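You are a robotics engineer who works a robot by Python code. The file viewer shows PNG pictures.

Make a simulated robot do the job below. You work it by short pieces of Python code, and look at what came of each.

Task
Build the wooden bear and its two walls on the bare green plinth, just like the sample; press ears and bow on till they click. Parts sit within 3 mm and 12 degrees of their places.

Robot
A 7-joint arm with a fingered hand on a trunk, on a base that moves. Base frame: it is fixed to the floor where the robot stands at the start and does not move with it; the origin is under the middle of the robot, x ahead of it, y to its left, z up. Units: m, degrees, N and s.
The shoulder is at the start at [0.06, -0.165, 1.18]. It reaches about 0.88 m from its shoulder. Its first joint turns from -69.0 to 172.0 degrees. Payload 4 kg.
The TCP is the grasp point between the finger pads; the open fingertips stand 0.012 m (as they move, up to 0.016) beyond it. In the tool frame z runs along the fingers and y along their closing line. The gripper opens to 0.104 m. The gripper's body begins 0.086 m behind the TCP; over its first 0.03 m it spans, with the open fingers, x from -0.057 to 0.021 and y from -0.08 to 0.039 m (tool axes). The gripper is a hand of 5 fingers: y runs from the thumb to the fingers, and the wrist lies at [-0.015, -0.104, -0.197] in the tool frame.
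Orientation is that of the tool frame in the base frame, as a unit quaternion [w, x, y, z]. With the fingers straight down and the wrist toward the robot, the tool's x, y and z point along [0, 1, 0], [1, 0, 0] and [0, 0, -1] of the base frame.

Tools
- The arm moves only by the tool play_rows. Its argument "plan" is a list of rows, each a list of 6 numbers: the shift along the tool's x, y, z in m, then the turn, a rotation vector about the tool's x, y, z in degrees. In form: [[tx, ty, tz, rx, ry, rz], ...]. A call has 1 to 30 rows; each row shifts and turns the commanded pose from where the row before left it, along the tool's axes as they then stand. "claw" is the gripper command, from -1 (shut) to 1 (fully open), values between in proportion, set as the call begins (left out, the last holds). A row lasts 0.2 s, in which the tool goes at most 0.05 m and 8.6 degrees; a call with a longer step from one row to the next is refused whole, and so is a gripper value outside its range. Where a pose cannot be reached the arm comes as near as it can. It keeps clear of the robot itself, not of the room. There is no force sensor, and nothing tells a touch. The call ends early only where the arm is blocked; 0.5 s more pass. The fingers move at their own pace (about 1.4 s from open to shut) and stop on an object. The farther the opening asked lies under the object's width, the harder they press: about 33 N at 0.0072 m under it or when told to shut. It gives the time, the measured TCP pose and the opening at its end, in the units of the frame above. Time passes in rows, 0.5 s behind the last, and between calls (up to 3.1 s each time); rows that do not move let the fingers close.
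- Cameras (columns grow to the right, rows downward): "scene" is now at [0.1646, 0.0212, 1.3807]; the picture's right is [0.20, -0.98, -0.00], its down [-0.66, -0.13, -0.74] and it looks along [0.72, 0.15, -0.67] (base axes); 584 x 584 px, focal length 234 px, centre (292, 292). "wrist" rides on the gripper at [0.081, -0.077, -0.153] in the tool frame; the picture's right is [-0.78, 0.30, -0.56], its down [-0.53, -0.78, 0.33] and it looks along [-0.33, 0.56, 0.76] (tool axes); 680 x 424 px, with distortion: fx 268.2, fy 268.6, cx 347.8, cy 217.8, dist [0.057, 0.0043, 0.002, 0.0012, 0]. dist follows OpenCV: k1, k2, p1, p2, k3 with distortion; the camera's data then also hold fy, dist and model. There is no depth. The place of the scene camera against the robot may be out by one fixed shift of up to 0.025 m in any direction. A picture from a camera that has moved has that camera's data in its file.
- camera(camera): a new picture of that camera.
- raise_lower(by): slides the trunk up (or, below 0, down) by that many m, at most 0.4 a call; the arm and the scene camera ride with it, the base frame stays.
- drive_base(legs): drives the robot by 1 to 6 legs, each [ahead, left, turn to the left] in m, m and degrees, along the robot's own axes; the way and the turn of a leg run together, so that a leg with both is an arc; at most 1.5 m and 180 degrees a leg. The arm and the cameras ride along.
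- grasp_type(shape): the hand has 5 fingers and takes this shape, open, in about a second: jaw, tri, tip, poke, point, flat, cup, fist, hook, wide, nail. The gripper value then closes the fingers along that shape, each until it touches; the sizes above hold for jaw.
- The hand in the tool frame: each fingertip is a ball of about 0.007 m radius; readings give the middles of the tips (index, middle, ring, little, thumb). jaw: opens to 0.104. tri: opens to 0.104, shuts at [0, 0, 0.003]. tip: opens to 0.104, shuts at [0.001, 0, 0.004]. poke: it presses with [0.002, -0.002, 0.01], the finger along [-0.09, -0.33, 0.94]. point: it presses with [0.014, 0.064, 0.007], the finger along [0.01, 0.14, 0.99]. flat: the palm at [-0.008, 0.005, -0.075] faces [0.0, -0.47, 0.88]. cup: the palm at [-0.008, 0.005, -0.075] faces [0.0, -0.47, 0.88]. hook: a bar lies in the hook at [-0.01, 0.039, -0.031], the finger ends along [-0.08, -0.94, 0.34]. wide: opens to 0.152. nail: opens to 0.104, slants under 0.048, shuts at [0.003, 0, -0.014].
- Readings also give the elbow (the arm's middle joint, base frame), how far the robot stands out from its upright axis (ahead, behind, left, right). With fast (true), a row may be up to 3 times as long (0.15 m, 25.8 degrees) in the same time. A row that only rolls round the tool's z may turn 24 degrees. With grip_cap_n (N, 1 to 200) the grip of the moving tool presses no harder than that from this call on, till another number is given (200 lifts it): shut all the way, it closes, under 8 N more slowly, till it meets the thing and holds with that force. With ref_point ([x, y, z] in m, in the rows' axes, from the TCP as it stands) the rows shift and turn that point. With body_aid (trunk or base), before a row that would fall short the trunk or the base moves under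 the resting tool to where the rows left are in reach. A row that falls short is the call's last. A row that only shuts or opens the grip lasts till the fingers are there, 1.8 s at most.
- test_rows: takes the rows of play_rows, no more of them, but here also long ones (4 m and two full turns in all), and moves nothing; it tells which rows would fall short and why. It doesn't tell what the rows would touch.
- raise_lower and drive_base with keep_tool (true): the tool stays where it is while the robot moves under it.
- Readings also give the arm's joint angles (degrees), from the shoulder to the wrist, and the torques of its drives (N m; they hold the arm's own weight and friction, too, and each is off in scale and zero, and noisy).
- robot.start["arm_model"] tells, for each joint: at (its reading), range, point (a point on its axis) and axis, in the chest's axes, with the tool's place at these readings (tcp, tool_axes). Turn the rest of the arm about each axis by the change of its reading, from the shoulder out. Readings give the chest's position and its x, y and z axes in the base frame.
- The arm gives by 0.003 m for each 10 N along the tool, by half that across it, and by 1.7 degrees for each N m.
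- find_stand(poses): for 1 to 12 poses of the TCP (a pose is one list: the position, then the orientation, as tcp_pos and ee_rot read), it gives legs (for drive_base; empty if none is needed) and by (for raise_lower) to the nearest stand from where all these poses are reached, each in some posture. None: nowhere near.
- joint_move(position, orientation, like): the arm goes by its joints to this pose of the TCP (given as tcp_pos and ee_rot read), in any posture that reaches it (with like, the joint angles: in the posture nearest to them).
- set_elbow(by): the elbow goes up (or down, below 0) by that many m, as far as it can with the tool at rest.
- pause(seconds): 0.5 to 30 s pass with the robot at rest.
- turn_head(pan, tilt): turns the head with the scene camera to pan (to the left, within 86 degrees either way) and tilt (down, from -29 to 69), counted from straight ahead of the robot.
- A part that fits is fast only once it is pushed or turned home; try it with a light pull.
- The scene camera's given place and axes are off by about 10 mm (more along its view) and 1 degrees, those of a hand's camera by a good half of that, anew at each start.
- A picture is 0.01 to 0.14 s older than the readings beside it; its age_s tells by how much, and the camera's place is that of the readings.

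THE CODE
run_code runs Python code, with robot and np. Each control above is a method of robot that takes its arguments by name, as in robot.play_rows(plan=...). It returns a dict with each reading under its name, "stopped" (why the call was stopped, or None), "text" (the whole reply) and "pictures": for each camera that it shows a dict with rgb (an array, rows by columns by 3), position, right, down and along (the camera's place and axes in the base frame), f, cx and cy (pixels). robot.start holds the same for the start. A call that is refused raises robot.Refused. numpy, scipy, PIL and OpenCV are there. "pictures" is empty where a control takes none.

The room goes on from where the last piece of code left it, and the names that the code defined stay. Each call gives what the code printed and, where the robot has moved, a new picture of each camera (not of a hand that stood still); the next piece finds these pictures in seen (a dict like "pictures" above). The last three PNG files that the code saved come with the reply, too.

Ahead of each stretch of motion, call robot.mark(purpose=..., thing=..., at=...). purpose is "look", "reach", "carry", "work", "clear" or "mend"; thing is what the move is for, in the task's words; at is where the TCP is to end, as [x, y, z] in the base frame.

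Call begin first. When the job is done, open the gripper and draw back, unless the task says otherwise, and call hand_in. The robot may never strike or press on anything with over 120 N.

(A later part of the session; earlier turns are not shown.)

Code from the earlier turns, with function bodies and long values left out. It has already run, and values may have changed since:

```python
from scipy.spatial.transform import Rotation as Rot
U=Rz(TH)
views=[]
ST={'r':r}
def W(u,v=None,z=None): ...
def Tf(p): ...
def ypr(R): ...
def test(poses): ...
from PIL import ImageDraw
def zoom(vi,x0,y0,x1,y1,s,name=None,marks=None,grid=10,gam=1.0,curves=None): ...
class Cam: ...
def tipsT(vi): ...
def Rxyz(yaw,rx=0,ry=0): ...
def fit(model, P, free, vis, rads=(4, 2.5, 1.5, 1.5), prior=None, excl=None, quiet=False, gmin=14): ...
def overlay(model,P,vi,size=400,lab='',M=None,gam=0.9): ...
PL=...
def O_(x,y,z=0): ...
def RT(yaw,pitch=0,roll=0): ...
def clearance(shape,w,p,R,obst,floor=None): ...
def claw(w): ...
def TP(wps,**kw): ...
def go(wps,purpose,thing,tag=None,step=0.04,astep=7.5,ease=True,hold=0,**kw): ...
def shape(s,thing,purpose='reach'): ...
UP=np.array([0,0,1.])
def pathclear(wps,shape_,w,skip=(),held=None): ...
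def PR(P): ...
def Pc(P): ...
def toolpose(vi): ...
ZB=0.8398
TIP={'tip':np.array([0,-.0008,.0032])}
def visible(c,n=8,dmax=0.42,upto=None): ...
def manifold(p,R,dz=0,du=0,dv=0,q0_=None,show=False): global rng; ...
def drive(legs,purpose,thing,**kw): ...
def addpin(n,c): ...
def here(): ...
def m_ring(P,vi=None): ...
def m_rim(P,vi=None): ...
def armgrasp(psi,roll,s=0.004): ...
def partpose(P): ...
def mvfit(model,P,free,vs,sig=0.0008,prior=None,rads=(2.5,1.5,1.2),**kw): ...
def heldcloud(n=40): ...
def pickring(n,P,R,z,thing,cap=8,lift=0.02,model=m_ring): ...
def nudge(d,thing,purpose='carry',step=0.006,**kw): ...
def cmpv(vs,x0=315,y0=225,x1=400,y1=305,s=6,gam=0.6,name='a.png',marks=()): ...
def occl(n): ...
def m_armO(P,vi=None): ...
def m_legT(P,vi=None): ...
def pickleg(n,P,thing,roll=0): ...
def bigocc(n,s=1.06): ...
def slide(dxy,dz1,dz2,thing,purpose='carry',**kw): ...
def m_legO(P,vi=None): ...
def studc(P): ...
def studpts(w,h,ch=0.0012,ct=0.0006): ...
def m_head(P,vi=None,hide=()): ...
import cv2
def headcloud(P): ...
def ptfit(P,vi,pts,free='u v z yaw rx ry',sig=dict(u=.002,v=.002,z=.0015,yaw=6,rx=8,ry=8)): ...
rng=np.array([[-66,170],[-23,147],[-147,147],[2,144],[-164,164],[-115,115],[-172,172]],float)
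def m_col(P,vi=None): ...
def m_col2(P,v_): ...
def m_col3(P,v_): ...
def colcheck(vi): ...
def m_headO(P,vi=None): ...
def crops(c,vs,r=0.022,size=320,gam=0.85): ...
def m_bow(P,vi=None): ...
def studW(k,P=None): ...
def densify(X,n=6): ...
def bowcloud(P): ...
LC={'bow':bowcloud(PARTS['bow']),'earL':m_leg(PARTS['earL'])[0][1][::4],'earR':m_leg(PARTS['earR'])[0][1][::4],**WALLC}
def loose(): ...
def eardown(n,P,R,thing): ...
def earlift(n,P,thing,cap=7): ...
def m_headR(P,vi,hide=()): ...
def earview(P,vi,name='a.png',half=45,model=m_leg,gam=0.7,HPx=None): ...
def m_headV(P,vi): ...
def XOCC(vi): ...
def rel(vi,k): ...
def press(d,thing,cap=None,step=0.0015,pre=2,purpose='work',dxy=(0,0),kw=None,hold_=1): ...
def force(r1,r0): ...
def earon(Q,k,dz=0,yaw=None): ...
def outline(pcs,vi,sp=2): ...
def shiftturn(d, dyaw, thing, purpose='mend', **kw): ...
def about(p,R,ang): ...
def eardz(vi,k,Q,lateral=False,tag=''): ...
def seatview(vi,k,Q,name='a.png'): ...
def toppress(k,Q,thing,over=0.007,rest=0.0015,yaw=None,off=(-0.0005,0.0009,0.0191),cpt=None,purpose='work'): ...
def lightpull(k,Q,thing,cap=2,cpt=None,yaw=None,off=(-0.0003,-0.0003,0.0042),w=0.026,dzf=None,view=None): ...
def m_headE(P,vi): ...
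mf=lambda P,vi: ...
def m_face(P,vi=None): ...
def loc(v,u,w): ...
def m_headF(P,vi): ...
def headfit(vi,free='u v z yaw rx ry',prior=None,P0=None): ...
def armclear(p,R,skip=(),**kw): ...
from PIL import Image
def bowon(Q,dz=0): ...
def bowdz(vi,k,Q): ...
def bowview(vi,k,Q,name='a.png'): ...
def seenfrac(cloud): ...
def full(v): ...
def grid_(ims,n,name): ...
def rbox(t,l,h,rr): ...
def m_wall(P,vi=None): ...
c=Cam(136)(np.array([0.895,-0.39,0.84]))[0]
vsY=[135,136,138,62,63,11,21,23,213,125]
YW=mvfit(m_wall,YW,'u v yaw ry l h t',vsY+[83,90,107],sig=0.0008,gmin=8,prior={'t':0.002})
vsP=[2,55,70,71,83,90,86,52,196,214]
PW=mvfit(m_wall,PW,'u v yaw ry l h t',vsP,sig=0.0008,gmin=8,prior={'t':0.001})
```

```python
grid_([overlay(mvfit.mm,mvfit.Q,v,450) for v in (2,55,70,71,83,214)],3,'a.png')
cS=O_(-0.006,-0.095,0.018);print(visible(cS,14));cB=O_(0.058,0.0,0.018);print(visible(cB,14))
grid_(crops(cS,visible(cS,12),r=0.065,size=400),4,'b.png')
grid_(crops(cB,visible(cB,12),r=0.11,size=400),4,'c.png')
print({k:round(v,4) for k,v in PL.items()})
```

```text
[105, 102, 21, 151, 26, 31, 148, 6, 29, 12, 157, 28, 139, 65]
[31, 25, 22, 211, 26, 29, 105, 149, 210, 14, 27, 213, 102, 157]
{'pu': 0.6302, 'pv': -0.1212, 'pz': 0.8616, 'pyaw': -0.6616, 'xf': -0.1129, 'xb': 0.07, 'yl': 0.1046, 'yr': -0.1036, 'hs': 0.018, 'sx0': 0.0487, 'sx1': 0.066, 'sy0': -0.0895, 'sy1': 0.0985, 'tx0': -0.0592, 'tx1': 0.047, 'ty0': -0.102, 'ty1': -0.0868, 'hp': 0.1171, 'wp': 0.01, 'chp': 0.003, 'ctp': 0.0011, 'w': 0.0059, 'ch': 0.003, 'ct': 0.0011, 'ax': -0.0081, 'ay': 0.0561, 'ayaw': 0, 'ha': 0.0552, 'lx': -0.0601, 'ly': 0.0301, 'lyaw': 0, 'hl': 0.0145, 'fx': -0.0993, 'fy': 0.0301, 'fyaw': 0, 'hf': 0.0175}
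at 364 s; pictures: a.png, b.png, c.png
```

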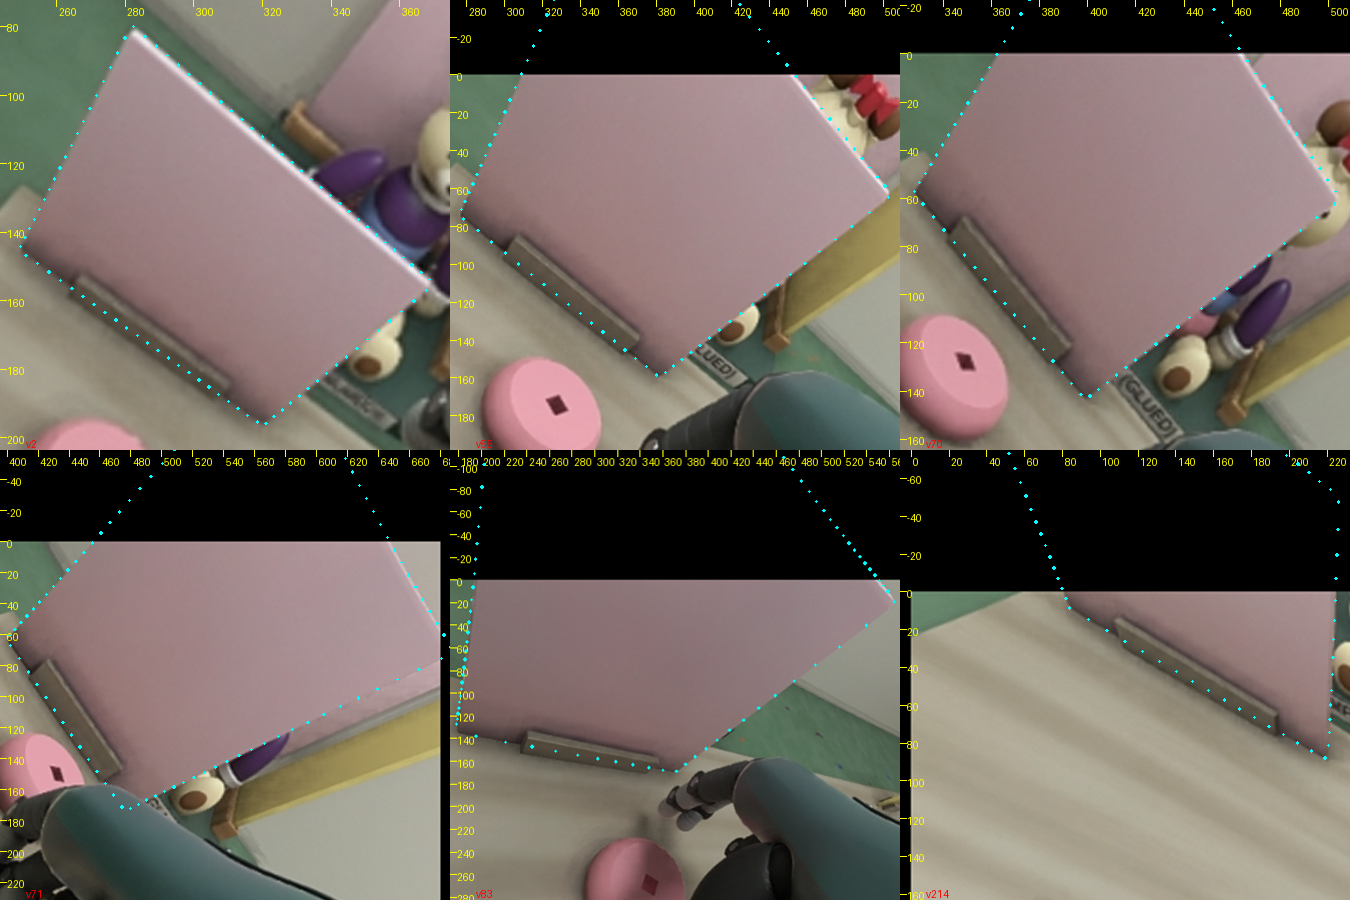

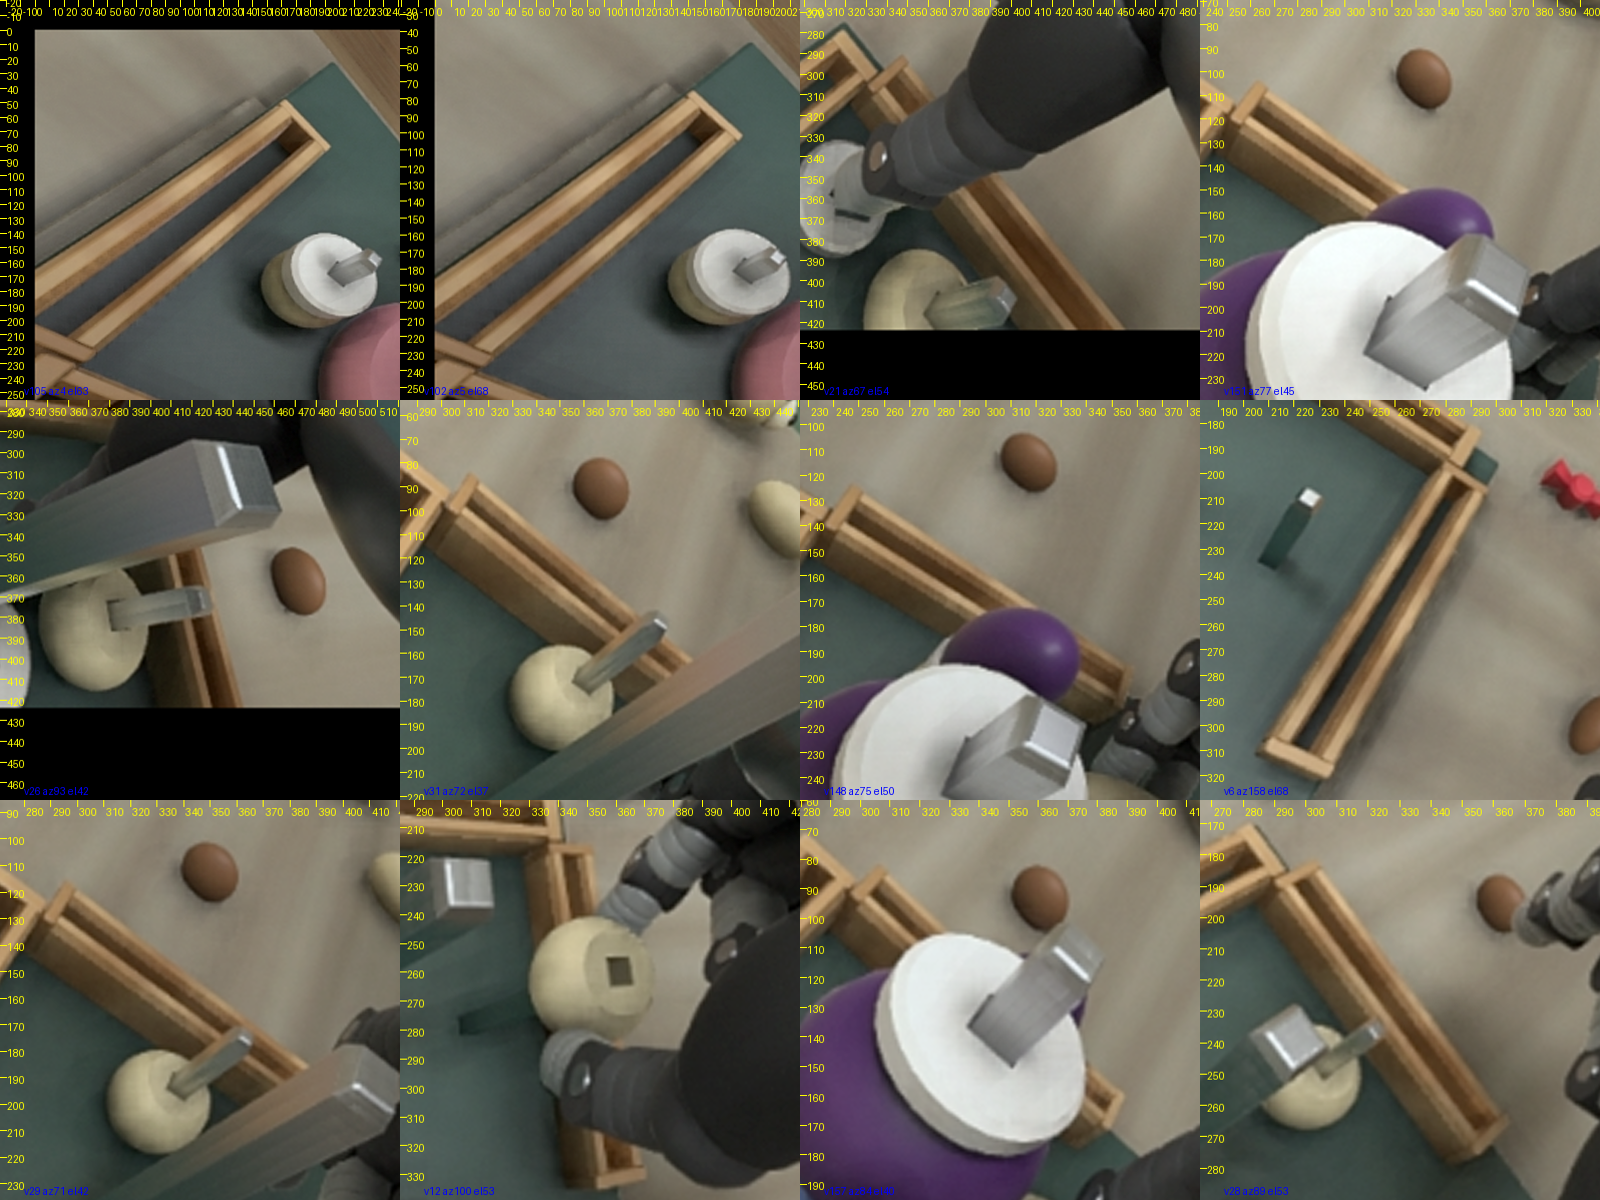

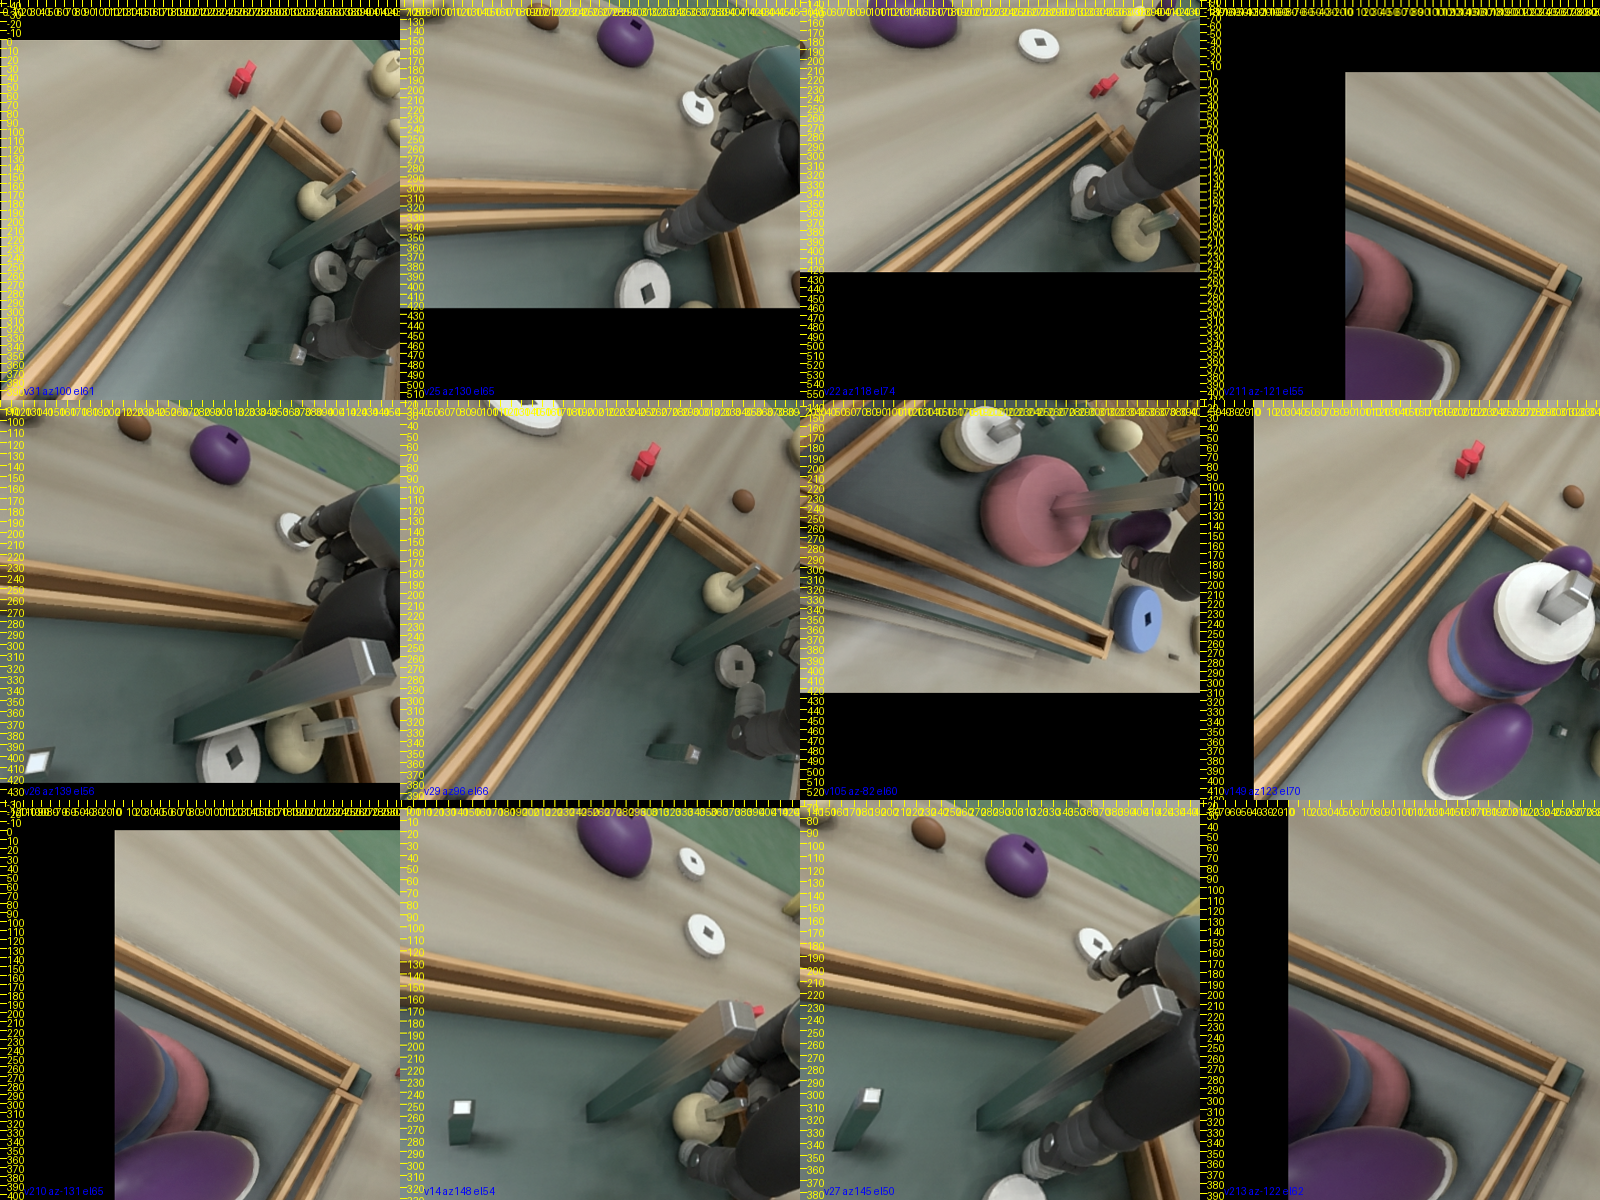

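```python
def rect(vi,x0,x1,y0,y1,z,s=6,gam=0.8,off=(0,0,0),vert=False):
    # image columns = plinth x (mm), rows = plinth -y   (vert: columns = -y, rows = -x)
    if not vert:
        xs=np.arange(x0,x1,1/s);ys=np.arange(y1,y0,-1/s);X,Y=np.meshgrid(xs,ys)
    else:
        ys=np.arange(y1,y0,-1/s);xs=np.arange(x1,x0,-1/s);Y,X=np.meshgrid(ys,xs)
    Pn=np.c_[X.ravel(),Y.ravel(),np.full(X.size,z)]/1000@Rxyz(PL['pyaw']).T+O_(0,0,0)+np.array(off)
    q=Cam(vi)(Pn).astype(np.float32).reshape(*X.shape,2)
    im=cv2.remap(views[vi]['p']['rgb'],q[...,0],q[...,1],cv2.INTER_CUBIC);im=(255*(im/255.)**gam).astype(np.uint8)
    I=Image.fromarray(im);D=ImageDraw.Draw(I)
    for x in range(int(np.ceil(x0/5)*5),int(x1),5):
        if not vert: a=(x-x0)*s;D.line([(a,0),(a,6)],fill='yellow');(x%10==0) and D.text((a+1,6),str(x),fill='yellow')
        else: b=(x1-x)*s;D.line([(0,b),(6,b)],fill='yellow');D.text((7,b-5),str(x),fill='yellow')
    for y in range(int(np.ceil(y0/5)*5),int(y1),5):
        if not vert: b=(y1-y)*s;D.line([(0,b),(6,b)],fill='yellow');D.text((7,b-5),str(y),fill='yellow')
        else: a=(y1-y)*s;D.line([(a,0),(a,6)],fill='yellow');(y%10==0) and D.text((a+1,6),str(y),fill='yellow')
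    D.text((I.size[0]-40,I.size[1]-12),f'v{vi}',fill='red');return I
grid_([rect(v,-68,72,-110,-80,18,s=8) for v in (102,105,6,28,210,213)],1,'a.png')
grid_([rect(v,42,74,-98,106,18,s=7,vert=True) for v in (29,149,105,210,168,22)],1,'b.png')
```

```text
at 364 s; pictures: a.png, b.png
```

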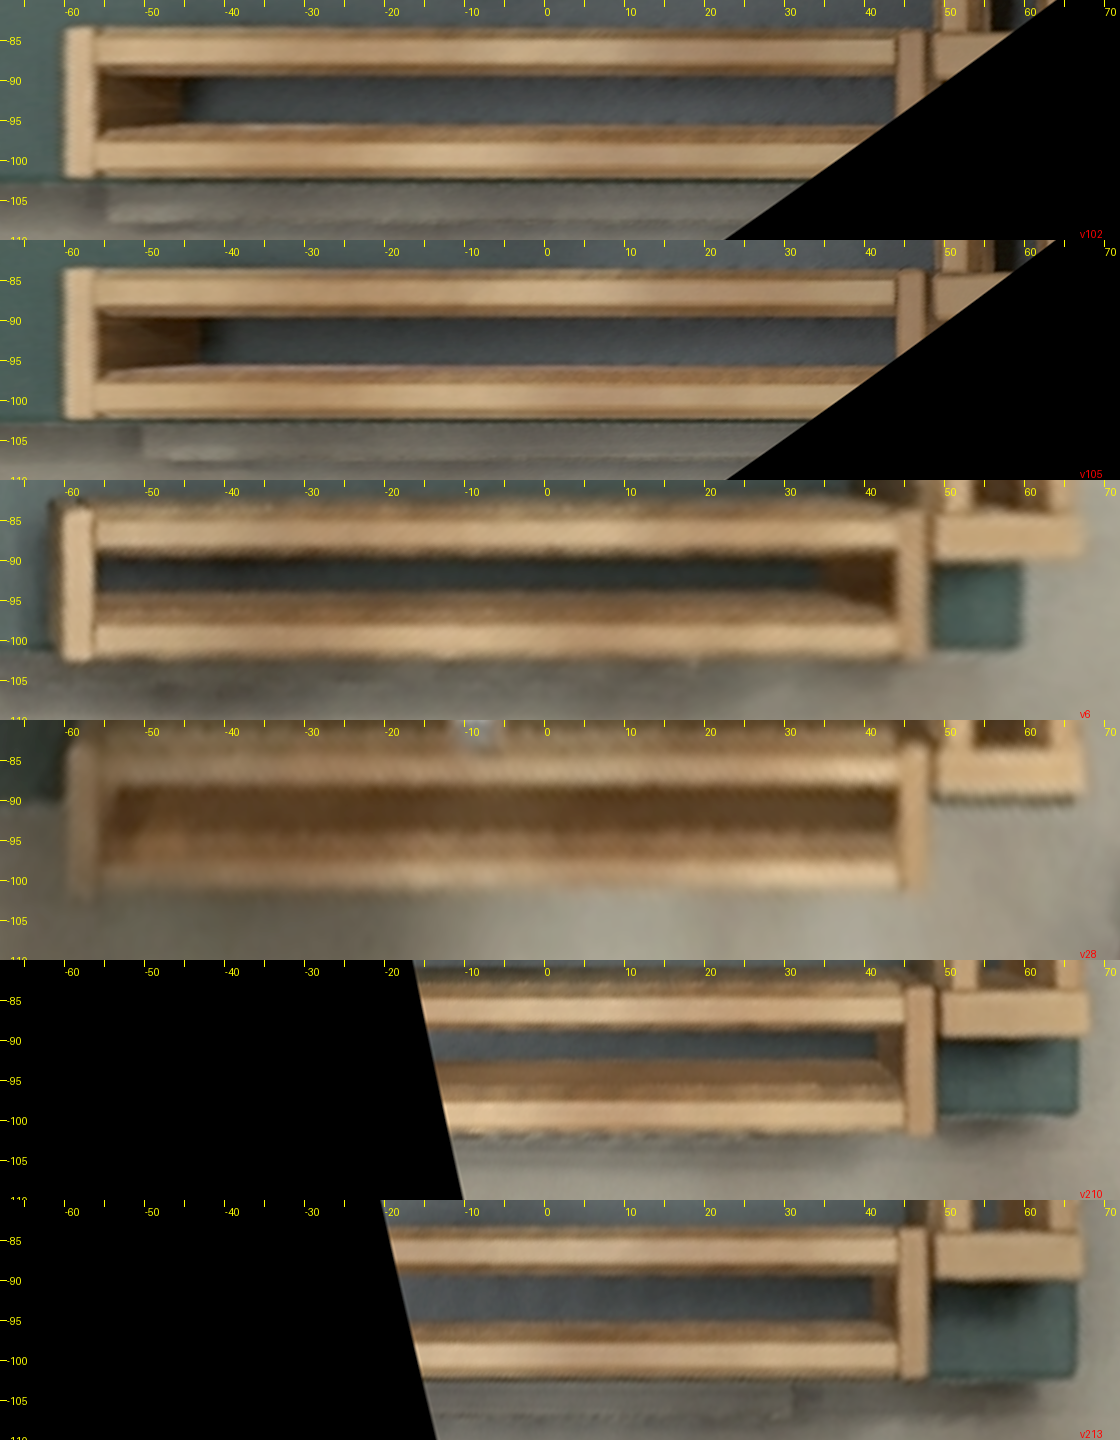

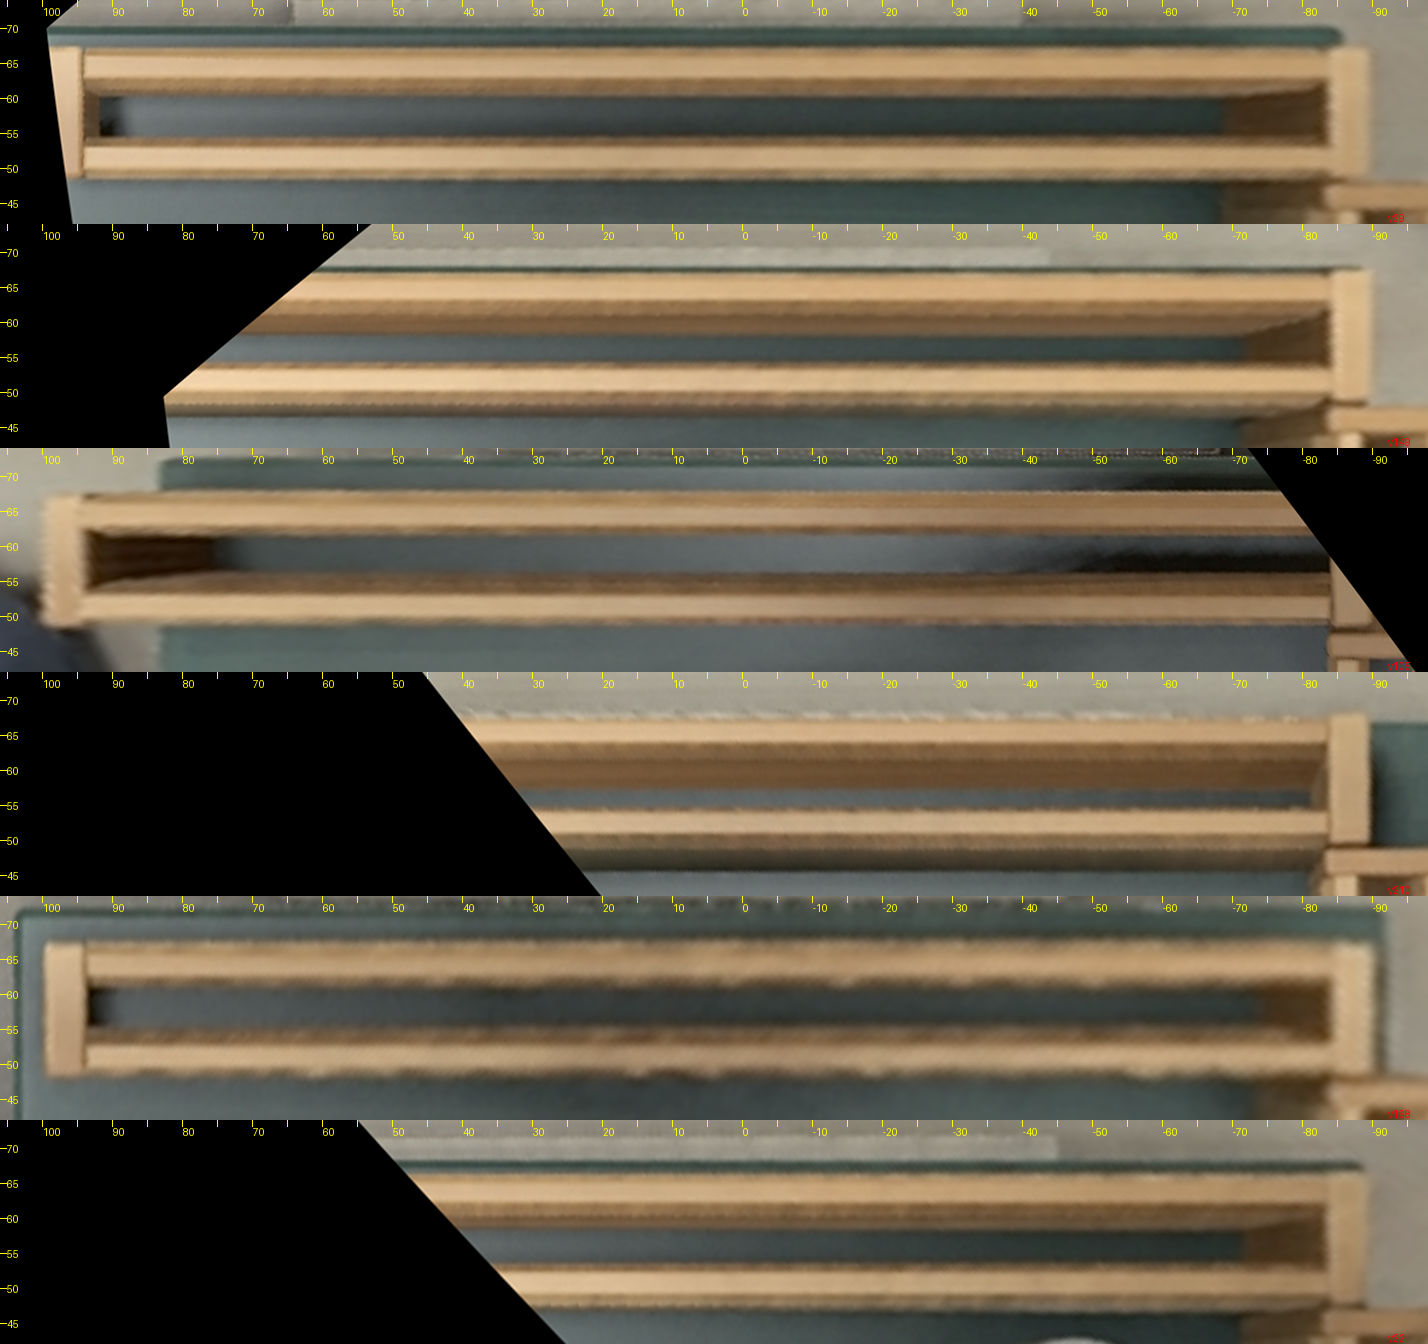

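```python
r_=ST['r'];print({k:r_[k] for k in r_ if k not in('pictures','text','fingertips')})
print(rng)
SS=O_(-0.006,-0.093,0);SB=O_(0.058,0.005,0);DEP=0.015
yp=np.array([YW['u'],YW['v'],ZB+0.175-DEP]);pp_=np.array([PW['u'],PW['v'],ZB+0.175-DEP])
ys=SS+UP*(0.175-DEP);ps=SB+UP*(0.175-DEP)
poses_={'ypick':(yp,RT(0)),'ylift':(yp+UP*0.06,RT(0)),'yplace':(ys,RT(-90)),'yhov':(ys+UP*0.04,RT(-90)),'ppick':(pp_,RT(0)),'plift':(pp_+UP*0.06,RT(0)),'pplace':(ps,RT(0)),'phov':(ps+UP*0.04,RT(0))}
import time;t0=time.time()
for du,dv,dz in [(0,0,0),(0.04,0,0),(0.07,0,0),(0.10,0,0),(0.07,0.04,0),(0.07,0,0.06),(0.07,0,-0.06),(0.10,0.04,0.06)]:
    print((du,dv,dz),{k:(lambda m:(float(m[0]),m[1] and m[1][0]))(manifold(p,R,du=du,dv=dv,dz=dz)) for k,(p,R) in poses_.items()})
print(time.time()-t0)
```

```text
{'stopped': None, 't': 364.0, 'tcp_pos': [0.6112, 0.1517, 1.023], 'ee_rot': [0.0, 0.538, 0.843, -0.001], 'width': 0.0205, 'shape': 'tip', 'joint angles': [113.7, 56.2, -119.4, 127.2, -123.2, 64.9, -98.5], 'joint torques': [12.1, -3.27, 6.02, -0.59, -0.64, -0.2, -0.03], 'elbow': [0.5149, -0.2143, 1.3042], "joints allow a turn about the tool's z of": [300.0, -40.0], 'trunk travel left (down, up)': [-0.727, 0.183], 'robot x, y, heading': [0.1016, 0.0679, 25.9], 'stands out': [0.54, 0.24, 0.24, 0.514], 'chest position': [0.1015, 0.0703, 1.2321], 'chest axes': [[0.8997, 0.4364, -0.0022], [-0.4364, 0.8997, 0.0029], [0.0032, -0.0016, 1.0]], 'head pan, tilt': [-15.0, 54.1]}
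[[ -66.  170.]
 [ -23.  147.]
 [-147.  147.]
 [   2.  144.]
 [-164.  164.]
 [-115.  115.]
 [-172.  172.]]
(0, 0, 0) {'ypick': (-99.0, None), 'ylift': (-99.0, None), 'yplace': (17.1, 3), 'yhov': (15.1, 6), 'ppick': (-99.0, None), 'plift': (-99.0, None), 'pplace': (32.1, 4), 'phov': (32.3, 4)}
(0.04, 0, 0) {'ypick': (-21.5, 7), 'ylift': (-20.4, 7), 'yplace': (16.0, 6), 'yhov': (14.4, 3), 'ppick': (8.6, 2), 'plift': (8.8, 2), 'pplace': (23.6, 4), 'phov': (23.8, 4)}
(0.07, 0, 0) {'ypick': (-13.5, 7), 'ylift': (-13.0, 7), 'yplace': (14.2, 6), 'yhov': (14.5, 6), 'ppick': (15.8, 2), 'plift': (15.9, 2), 'pplace': (17.5, 4), 'phov': (17.6, 4)}
(0.1, 0, 0) {'ypick': (-8.1, 7), 'ylift': (-8.0, 7), 'yplace': (14.0, 3), 'yhov': (12.6, 6), 'ppick': (20.1, 2), 'plift': (20.1, 2), 'pplace': (11.5, 4), 'phov': (11.7, 4)}
(0.07, 0.04, 0) {'ypick': (-24.8, 7), 'ylift': (-23.4, 7), 'yplace': (13.5, 6), 'yhov': (13.1, 6), 'ppick': (23.4, 2), 'plift': (23.5, 2), 'pplace': (17.7, 4), 'phov': (17.9, 4)}
(0.07, 0, 0.06) {'ypick': (-15.9, 7), 'ylift': (-13.5, 7), 'yplace': (15.8, 6), 'yhov': (15.9, 6), 'ppick': (14.5, 2), 'plift': (15.8, 2), 'pplace': (19.0, 4), 'phov': (17.7, 4)}
(0.07, 0, -0.06) {'ypick': (-13.0, 7), 'ylift': (-13.8, 7), 'yplace': (12.8, 6), 'yhov': (12.4, 3), 'ppick': (15.9, 2), 'plift': (14.8, 2), 'pplace': (18.1, 4), 'phov': (19.7, 4)}
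(0.1, 0.04, 0.06) {'ypick': (-20.8, 7), 'ylift': (-18.2, 7), 'yplace': (14.3, 6), 'yhov': (13.2, 6), 'ppick': (26.3, 2), 'plift': (27.1, 2), 'pplace': (13.4, 4), 'phov': (12.1, 4)}
4.023163557052612
at 364 s; pictures: none, as the robot has not moved
```

```python
manifold(yp,RT(0),du=0.07,show=True)
for du,dv in [(0.05,0),(0.07,0),(0.07,-0.05),(0.07,-0.1),(0.05,-0.1),(0.03,-0.1),(0.05,-0.15),(0.09,-0.06)]:
    print((du,dv),[(roll,(lambda m:(float(m[0]),m[1] and m[1][0]))(manifold(yp,RT(0,0,roll),du=du,dv=dv)),(lambda m:(float(m[0]),m[1] and m[1][0]))(manifold(ys,RT(-90,0,roll),du=du,dv=dv))) for roll in (0,-10,-20,-30)])
r=robot.find_stand(poses=[list(map(float,np.r_[W(p),Rot.from_matrix(U@R).as_quat()[[3,0,1,2]]])) for k,(p,R) in poses_.items()]);print(r['text'])
r=robot.find_stand(poses=[list(map(float,np.r_[W(p),Rot.from_matrix(U@R).as_quat()[[3,0,1,2]]])) for k,(p,R) in list(poses_.items())[:4]]);print(r['text'])
```

```text
-76.2 7 [ 107.   16. -222.   50.   77.   45. -248.]
-73.6 7 [ 110.   20. -212.   50.   64.   40. -246.]
-69.0 7 [ 113.   24. -202.   50.   50.   36. -241.]
-62.2 7 [ 114.   29. -192.   50.   33.   32. -234.]
-53.6 7 [ 115.   33. -182.   50.   16.   30. -226.]
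-44.3 7 [ 115.   38. -172.   50.   -2.   30. -216.]
-35.7 7 [ 113.   42. -162.   50.  -18.   31. -208.]
-28.7 7 [ 111.   45. -152.   50.  -33.   32. -201.]
-23.4 7 [ 108.   48. -142.   50.  -45.   35. -195.]
-19.6 7 [ 105.   51. -132.   50.  -55.   37. -192.]
-17.0 7 [ 101.   53. -122.   50.  -64.   40. -189.]
-15.2 7 [  96.   54. -112.   50.  -72.   43. -187.]
-14.2 7 [  92.   55. -102.   50.  -79.   46. -186.]
-13.8 7 [  90.   55.  -97.   50.  -82.   47. -186.]
-13.5 7 [  85.   55.  -87.   50.  -88.   50. -186.]
-13.6 7 [  80.   55.  -77.   50.  -94.   53. -186.]
-14.1 7 [  75.   54.  -67.   50. -100.   56. -186.]
-14.9 7 [  71.   52.  -57.   50. -106.   59. -187.]
-16.2 7 [  67.   50.  -47.   50. -113.   62. -188.]
-17.9 7 [  64.   48.  -37.   50. -119.   66. -190.]
-20.1 7 [  61.   45.  -27.   50. -126.   69. -192.]
-22.9 7 [  59.   41.  -17.   50. -134.   72. -195.]
-26.4 7 [  58.   37.   -7.   50. -142.   75. -198.]
-30.4 7 [  58.   33.    3.   50. -151.   78. -202.]
-35.0 7 [  59.   28.   13.   50. -160.   80. -207.]
(0.05, 0) [(0, (-18.4, 7), (15.4, 6)), (-10, (-7.7, 7), (14.1, 6)), (-20, (5.2, 7), (12.2, 6)), (-30, (16.1, 7), (9.5, 6))]
(0.07, 0) [(0, (-13.5, 7), (14.2, 6)), (-10, (-3.0, 7), (13.2, 6)), (-20, (10.5, 7), (11.5, 6)), (-30, (18.6, 3), (9.2, 6))]
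(0.07, -0.05) [(0, (-1.1, 7), (15.6, 3)), (-10, (9.9, 7), (14.2, 6)), (-20, (19.9, 7), (12.3, 6)), (-30, (24.6, 7), (9.7, 6))]
(0.07, -0.1) [(0, (10.7, 7), (17.6, 3)), (-10, (20.7, 7), (16.0, 3)), (-20, (26.9, 3), (13.7, 3)), (-30, (29.2, 7), (10.7, 3))]
(0.05, -0.1) [(0, (6.5, 7), (17.0, 3)), (-10, (16.9, 7), (15.4, 3)), (-20, (23.9, 7), (13.0, 3)), (-30, (28.0, 7), (9.9, 3))]
(0.03, -0.1) [(0, (1.8, 7), (17.3, 6)), (-10, (11.7, 7), (15.4, 6)), (-20, (20.6, 7), (12.6, 6)), (-30, (24.8, 3), (9.1, 3))]
(0.05, -0.15) [(0, (17.5, 7), (18.6, 3)), (-10, (25.6, 3), (17.1, 3)), (-20, (29.7, 7), (14.8, 3)), (-30, (31.7, 7), (11.8, 3))]
(0.09, -0.06) [(0, (4.9, 7), (16.5, 3)), (-10, (16.3, 7), (14.9, 3)), (-20, (23.7, 7), (12.6, 3)), (-30, (28.1, 3), (10.0, 6))]
legs: [[0.225, 0.0, 0.0]]
by: -0.2
legs: [[0.15, -0.075, 0.0]]
by: 0.0
at 364 s; pictures: scene, wrist
```

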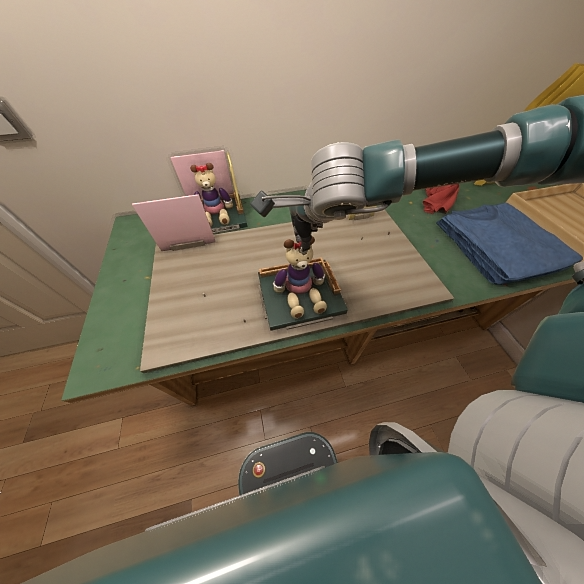

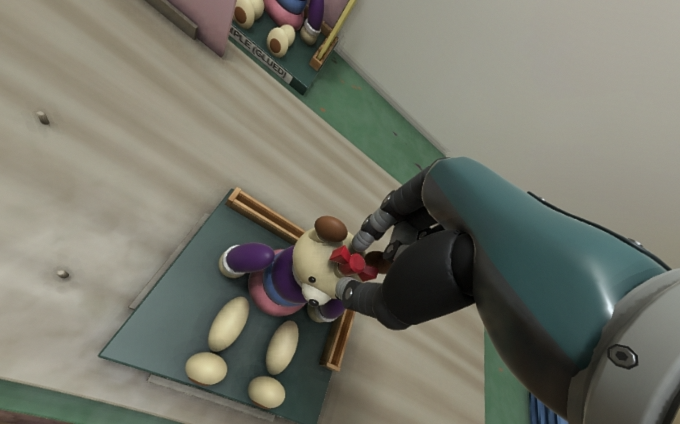

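```python
r=robot.camera(camera='scene');pc=r['pictures']['scene']
def sray(pc,x,y): 
    d=np.array(pc['along'])+np.array(pc['right'])*(x-pc['cx'])/pc['f']+np.array(pc['down'])*(y-pc['cy'])/pc['f'];return Tf(pc['position']),U.T@d
def onz(pc,x,y,z):
    c,d=sray(pc,x,y);return (c+d*(z-c[2])/d[2]).round(3)
print('table front edge',onz(pc,65,401,0.83),onz(pc,300,344,0.83),onz(pc,560,286,0.83))
print('leg feet',onz(pc,193,405,0),onz(pc,353,364,0),onz(pc,487,330,0))
for z in (0.15,0.25,0.3): print('base front',z,onz(pc,308,432,z),onz(pc,275,441,z),onz(pc,243,462,z),onz(pc,334,450,z))
print(robot.start['text'][:1500])
zoom(pc['rgb'],140,300,520,520,3.5,'a.png',grid=20,gam=0.7);
```

```text
table front edge [0.501 0.475 0.83 ] [ 0.503 -0.084  0.83 ] [ 0.49  -0.917  0.83 ]
leg feet [0.642 0.467 0.   ] [ 0.638 -0.477  0.   ] [ 0.633 -1.427  0.   ]
base front 0.15 [ 0.353 -0.1    0.15 ] [0.356 0.056 0.15 ] [0.314 0.207 0.15 ] [ 0.258 -0.193  0.15 ]
base front 0.25 [ 0.346 -0.092  0.25 ] [0.349 0.051 0.25 ] [0.311 0.19  0.25 ] [ 0.259 -0.178  0.25 ]
base front 0.3 [ 0.343 -0.088  0.3  ] [0.345 0.049 0.3  ] [0.309 0.182 0.3  ] [ 0.259 -0.17   0.3  ]
t: 0.0
tcp_pos: [0.447, 0.0964, 1.1095]
ee_rot: [-0.001, 0.707, 0.707, 0.0]
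width: 0.1036
shape: jaw
fingertips: [[0.0061, 0.058, 0.0027], [-0.011, 0.0582, 0.0041], [-0.0274, 0.0586, 0.0001], [-0.0428, 0.0571, -0.0198], [0.0003, -0.0595, 0.0016]]
joint angles: [93.1, 11.6, -69.3, 113.7, -117.6, 113.1, -89.8]
joint torques: [15.65, 0.4, 6.17, -0.61, -0.72, -0.11, 0.02]
elbow: [0.3956, -0.2162, 1.2042]
trunk travel left (down, up): [-0.675, 0.235]
robot x, y, heading: [0.0048, 0.0014, -0.2]
stands out: [0.523, 0.24, 0.24, 0.285]
chest position: [0.0027, -0.0016, 1.1808]
chest axes: [[1.0, 0.0, -0.0027], [0.0, 1.0, 0.001], [0.0027, -0.001, 1.0]]
head pan, tilt: [11.5, 42.2]
at 364 s; pictures: a.png
```

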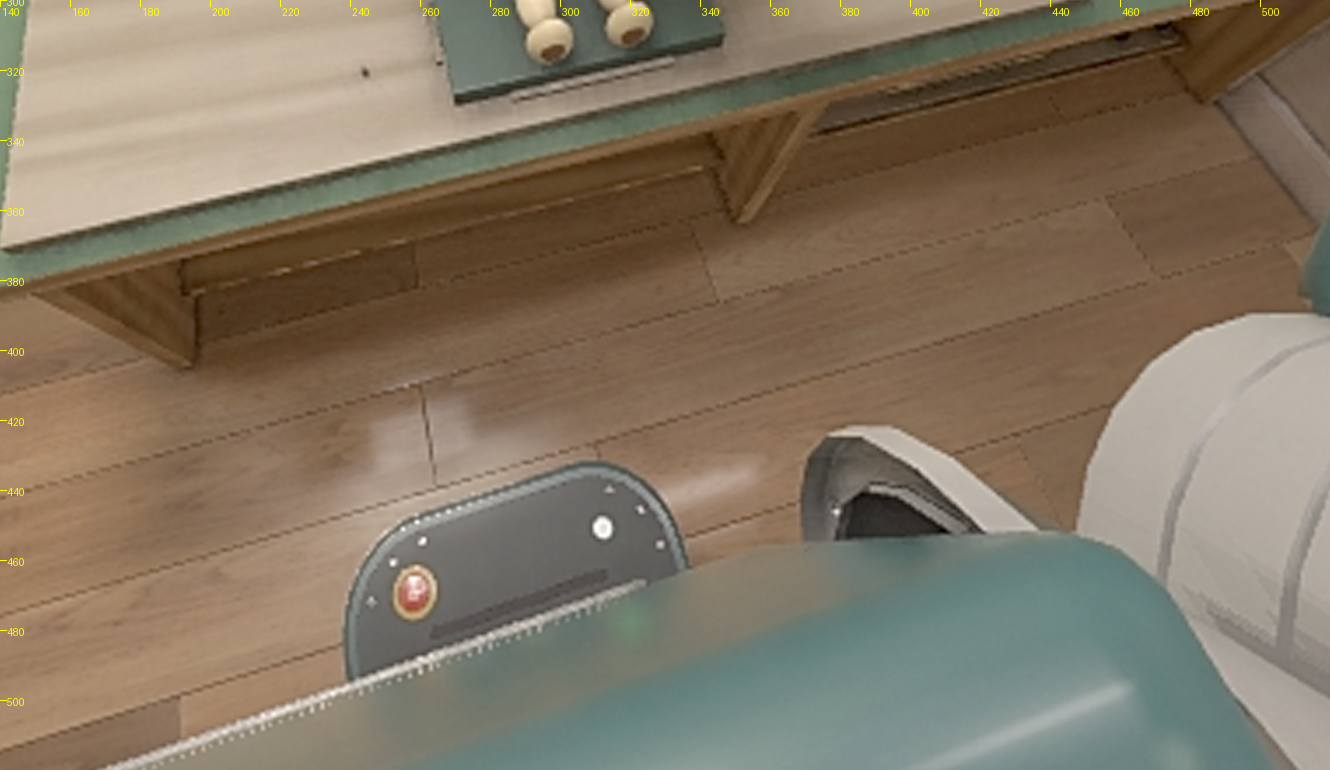

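```python
def wallcloud(P,n=0.006):
    ys=np.linspace(-P['l']/2,P['l']/2,int(P['l']/n)+1);zs=np.linspace(0,P['h'],int(P['h']/n)+1)
    X=np.array([[x,y,z] for x in(-.003,.003) for y in ys for z in zs]);return X@PR(P).T+Pc(P)
LC['ywall']=wallcloud(YW);LC['pwall']=wallcloud(PW)
DU,DV_=0.09,-0.02;ROLL=-18
Ry=RT(YW['yaw'],0,ROLL)
for k,(p,R) in {'ypick':(yp,Ry),'ylift':(yp+UP*0.06,Ry),'yplace':(ys,RT(-90,0,ROLL)),'yhov':(ys+UP*0.04,RT(-90,0,ROLL)),'ppick':(pp_,RT(0)),'plift':(pp_+UP*0.06,RT(0)),'pplace':(ps,RT(0))}.items(): print(k,manifold(p,R,du=DU,dv=DV_))
p0,R0=here();pre=yp+UP*0.055-[DU,DV_,0]
wps=[(p0+UP*0.022,R0),(p0+[0.01,-0.015,0.055],R0),(np.array([0.72,-0.29,1.075]),RT(0,0,-13)),(pre,Ry)]
cl=pathclear(wps,'tip',0.022,['bow','headtop'])
L=TP(wps,step=0.04);t_=test(L)
```

```text
ypick (np.float64(16.7), (3, array([ 109.,   54., -130.,   71., -104.,   41., -155.])))
ylift (np.float64(11.9), (7, array([ 117.,   54., -132.,   71.,  -99.,   46., -160.])))
yplace (np.float64(11.8), (6, array([ 119.,   38., -131.,  112.,  -78.,  103.,  -33.])))
yhov (np.float64(12.3), (6, array([ 128.,   36., -135.,  112.,  -73.,  103.,  -36.])))
ppick (np.float64(14.9), (2, array([  87.,   -8.,  -92.,   49., -125.,   69., -115.])))
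plift (np.float64(15.0), (2, array([  92.,   -8.,  -89.,   49., -121.,   73., -118.])))
pplace (np.float64(13.7), (4, array([  60.,   53.,  -59.,  130., -134.,   93., -114.])))
clearance (np.float64(0.0068), 'earL', array([ 0.619, -0.121,  1.027]))
every row is in reach
fingertips at the last pose, as now bent (base frame): [[0.915, -0.031, 1.051], [0.891, -0.033, 1.102], [0.894, -0.047, 1.116], [0.897, -0.056, 1.125], [0.881, -0.046, 1.052]]
at 364 s; pictures: scene, wrist
```

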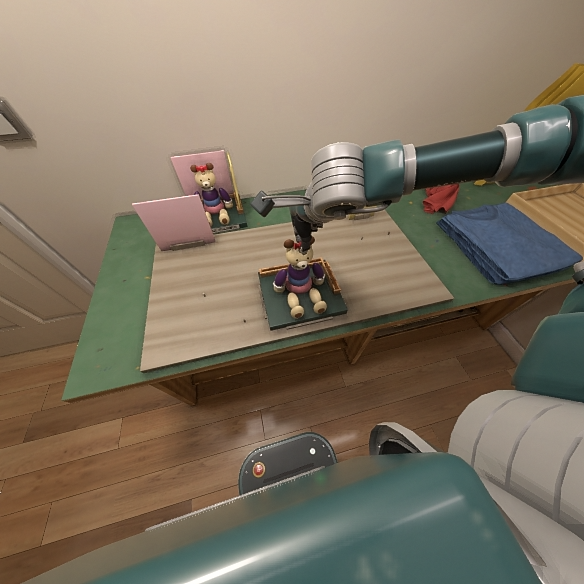

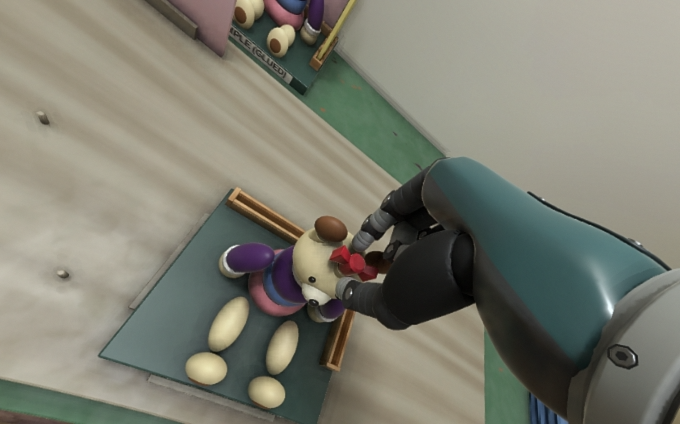

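```python
vi=go(wps,'reach','yellow wall',step=0.04)
print(Tf(ST['r']['chest position']),ST['r']['robot x, y, heading'])
hd=ST['r']['robot x, y, heading'][2]-25
leg=Rxyz(-hd)@np.array([DU,DV_,0]);print(leg)
vi=drive([[float(leg[0]),float(leg[1]),0.0]],'reach','yellow wall')
print(here()[0],toolpose(vi)[0],ypr(U@toolpose(vi)[1]))
```

```text
t 366.7 w 0.0203 q [110.7, 57.0, -120.7, 73.2, -104.9, 49.7, -160.0]
v226    pose [ 0.7981 -0.4131  1.0564] [ -0.1   0.1 -17.9] err mm [1.1 1.7 1.6] K 0.38 DV [0. 0. 0.]
[0.1235 0.0173 1.2351] [0.1016, 0.0679, 25.9]
[ 0.0897 -0.0214  0.    ]
t 368.4 w 0.0203 q [110.7, 56.9, -120.7, 73.1, -105.0, 49.6, -159.9]
[0.1897, 0.091, 25.7] [ 0.2139 -0.0019  1.2349]
v227    pose [ 0.8886 -0.4335  1.0548] [ -0.1   0.1 -17.8] err mm [ 1.6  2.1 -0.6] K 0.46 DV [0. 0. 0.]
[ 0.8878 -0.4346  1.0551] [ 0.8886 -0.4335  1.0548] [ -0.0849   0.128  -17.8432]
at 368 s; pictures: scene, wrist
```

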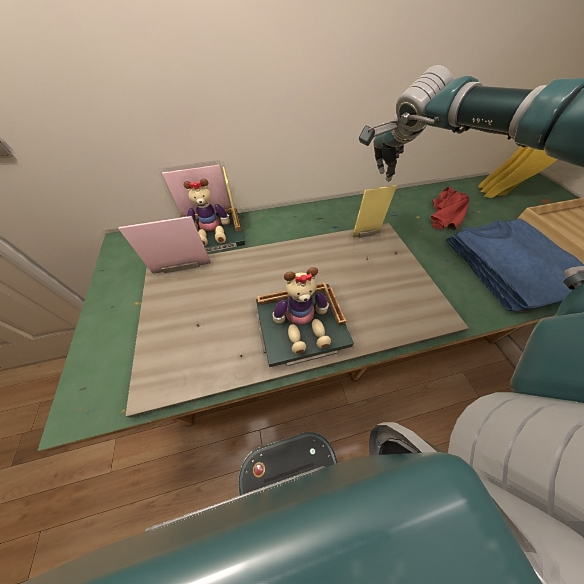

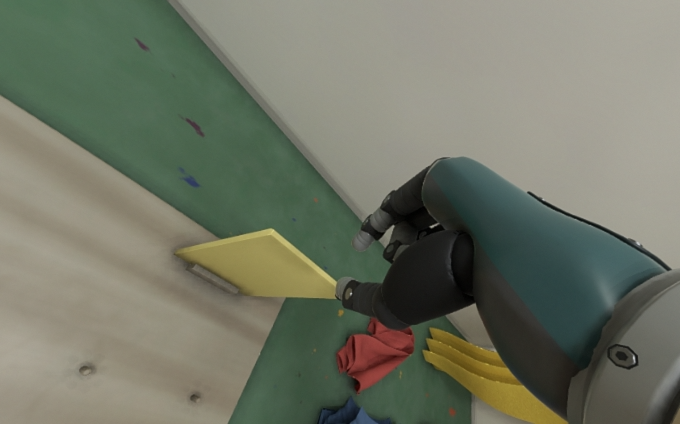

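```python
P=fit(m_wall,YW,'u v z yaw ry',[vi],rads=(3,2,1.5),gmin=8,prior={'z':0.0007,'u':0.001,'v':0.001,'ry':0.5,'yaw':0.5})
overlay(m_wall,P,vi,800).save('b.png')
shape('tri','yellow wall')
topc=Pc(P)+PR(P)@[0,0,P['h']];Ry=RT(P['yaw'],0,ROLL)
gy=topc-UP*0.019-Ry@TIP['tri'];print(topc,gy)
print(clearance('tri',0.034,gy,Ry,{'y':wallcloud(P,0.003)}),clearance('tri',0.012,gy,Ry,{'y':wallcloud(P,0.003)}))
wps=[(gy+UP*0.025,Ry),(gy,Ry)]
vi=go(wps,'reach','yellow wall',step=0.014,claw=claw(0.032))
P=fit(m_wall,P,'u v z yaw ry',[vi],rads=(3,2,1.5),gmin=8,prior={'z':0.0007,'u':0.001,'v':0.001,'ry':0.5,'yaw':0.5})
overlay(m_wall,P,vi,800).save('a.png');print((((tipsT(vi)[[0,1,4]]-Pc(P))@PR(P))*1000).round(1))
```

```text
u=887.1(0.3) v=-434.0(0.4) z=837.3(0.7) yaw=-0.7(0.1) ry=-0.2(0.1) | med px {227: (0.06, 66)}
tri 0.0924 [[0.0079, 0.0541, 0.0039], [-0.008, 0.0537, 0.0043], [-0.0247, -0.007, -0.0551], [-0.0372, -0.0082, -0.0623], [0.0008, -0.0578, 0.0009]]
[ 0.8865 -0.434   1.0121] [ 0.8871 -0.4331  0.9959]
(np.float64(0.012567863907357858), 'y') (np.float64(0.0015739687107225418), 'y')
t 371.3 w 0.0327 q [104.4, 56.2, -121.6, 73.0, -109.8, 44.2, -153.8]
v228    pose [ 0.8876 -0.4311  0.9959] [ -0.6   0.1 -17.9] err mm [0.6 1.9 0. ] K 0.44 DV [0. 0. 0.]
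  u=886.9(0.3) v=-434.8(0.4) z=837.4(0.5) yaw=-0.9(0.2) ry=-0.0(0.1) | med px {228: (0.07, 54)}
[[ 24.1  11.3 151.5]
 [ 24.8  -6.3 157.5]
 [-23.4   2.6 155.9]]
at 371 s; pictures: scene, wrist, b.png, a.png
```

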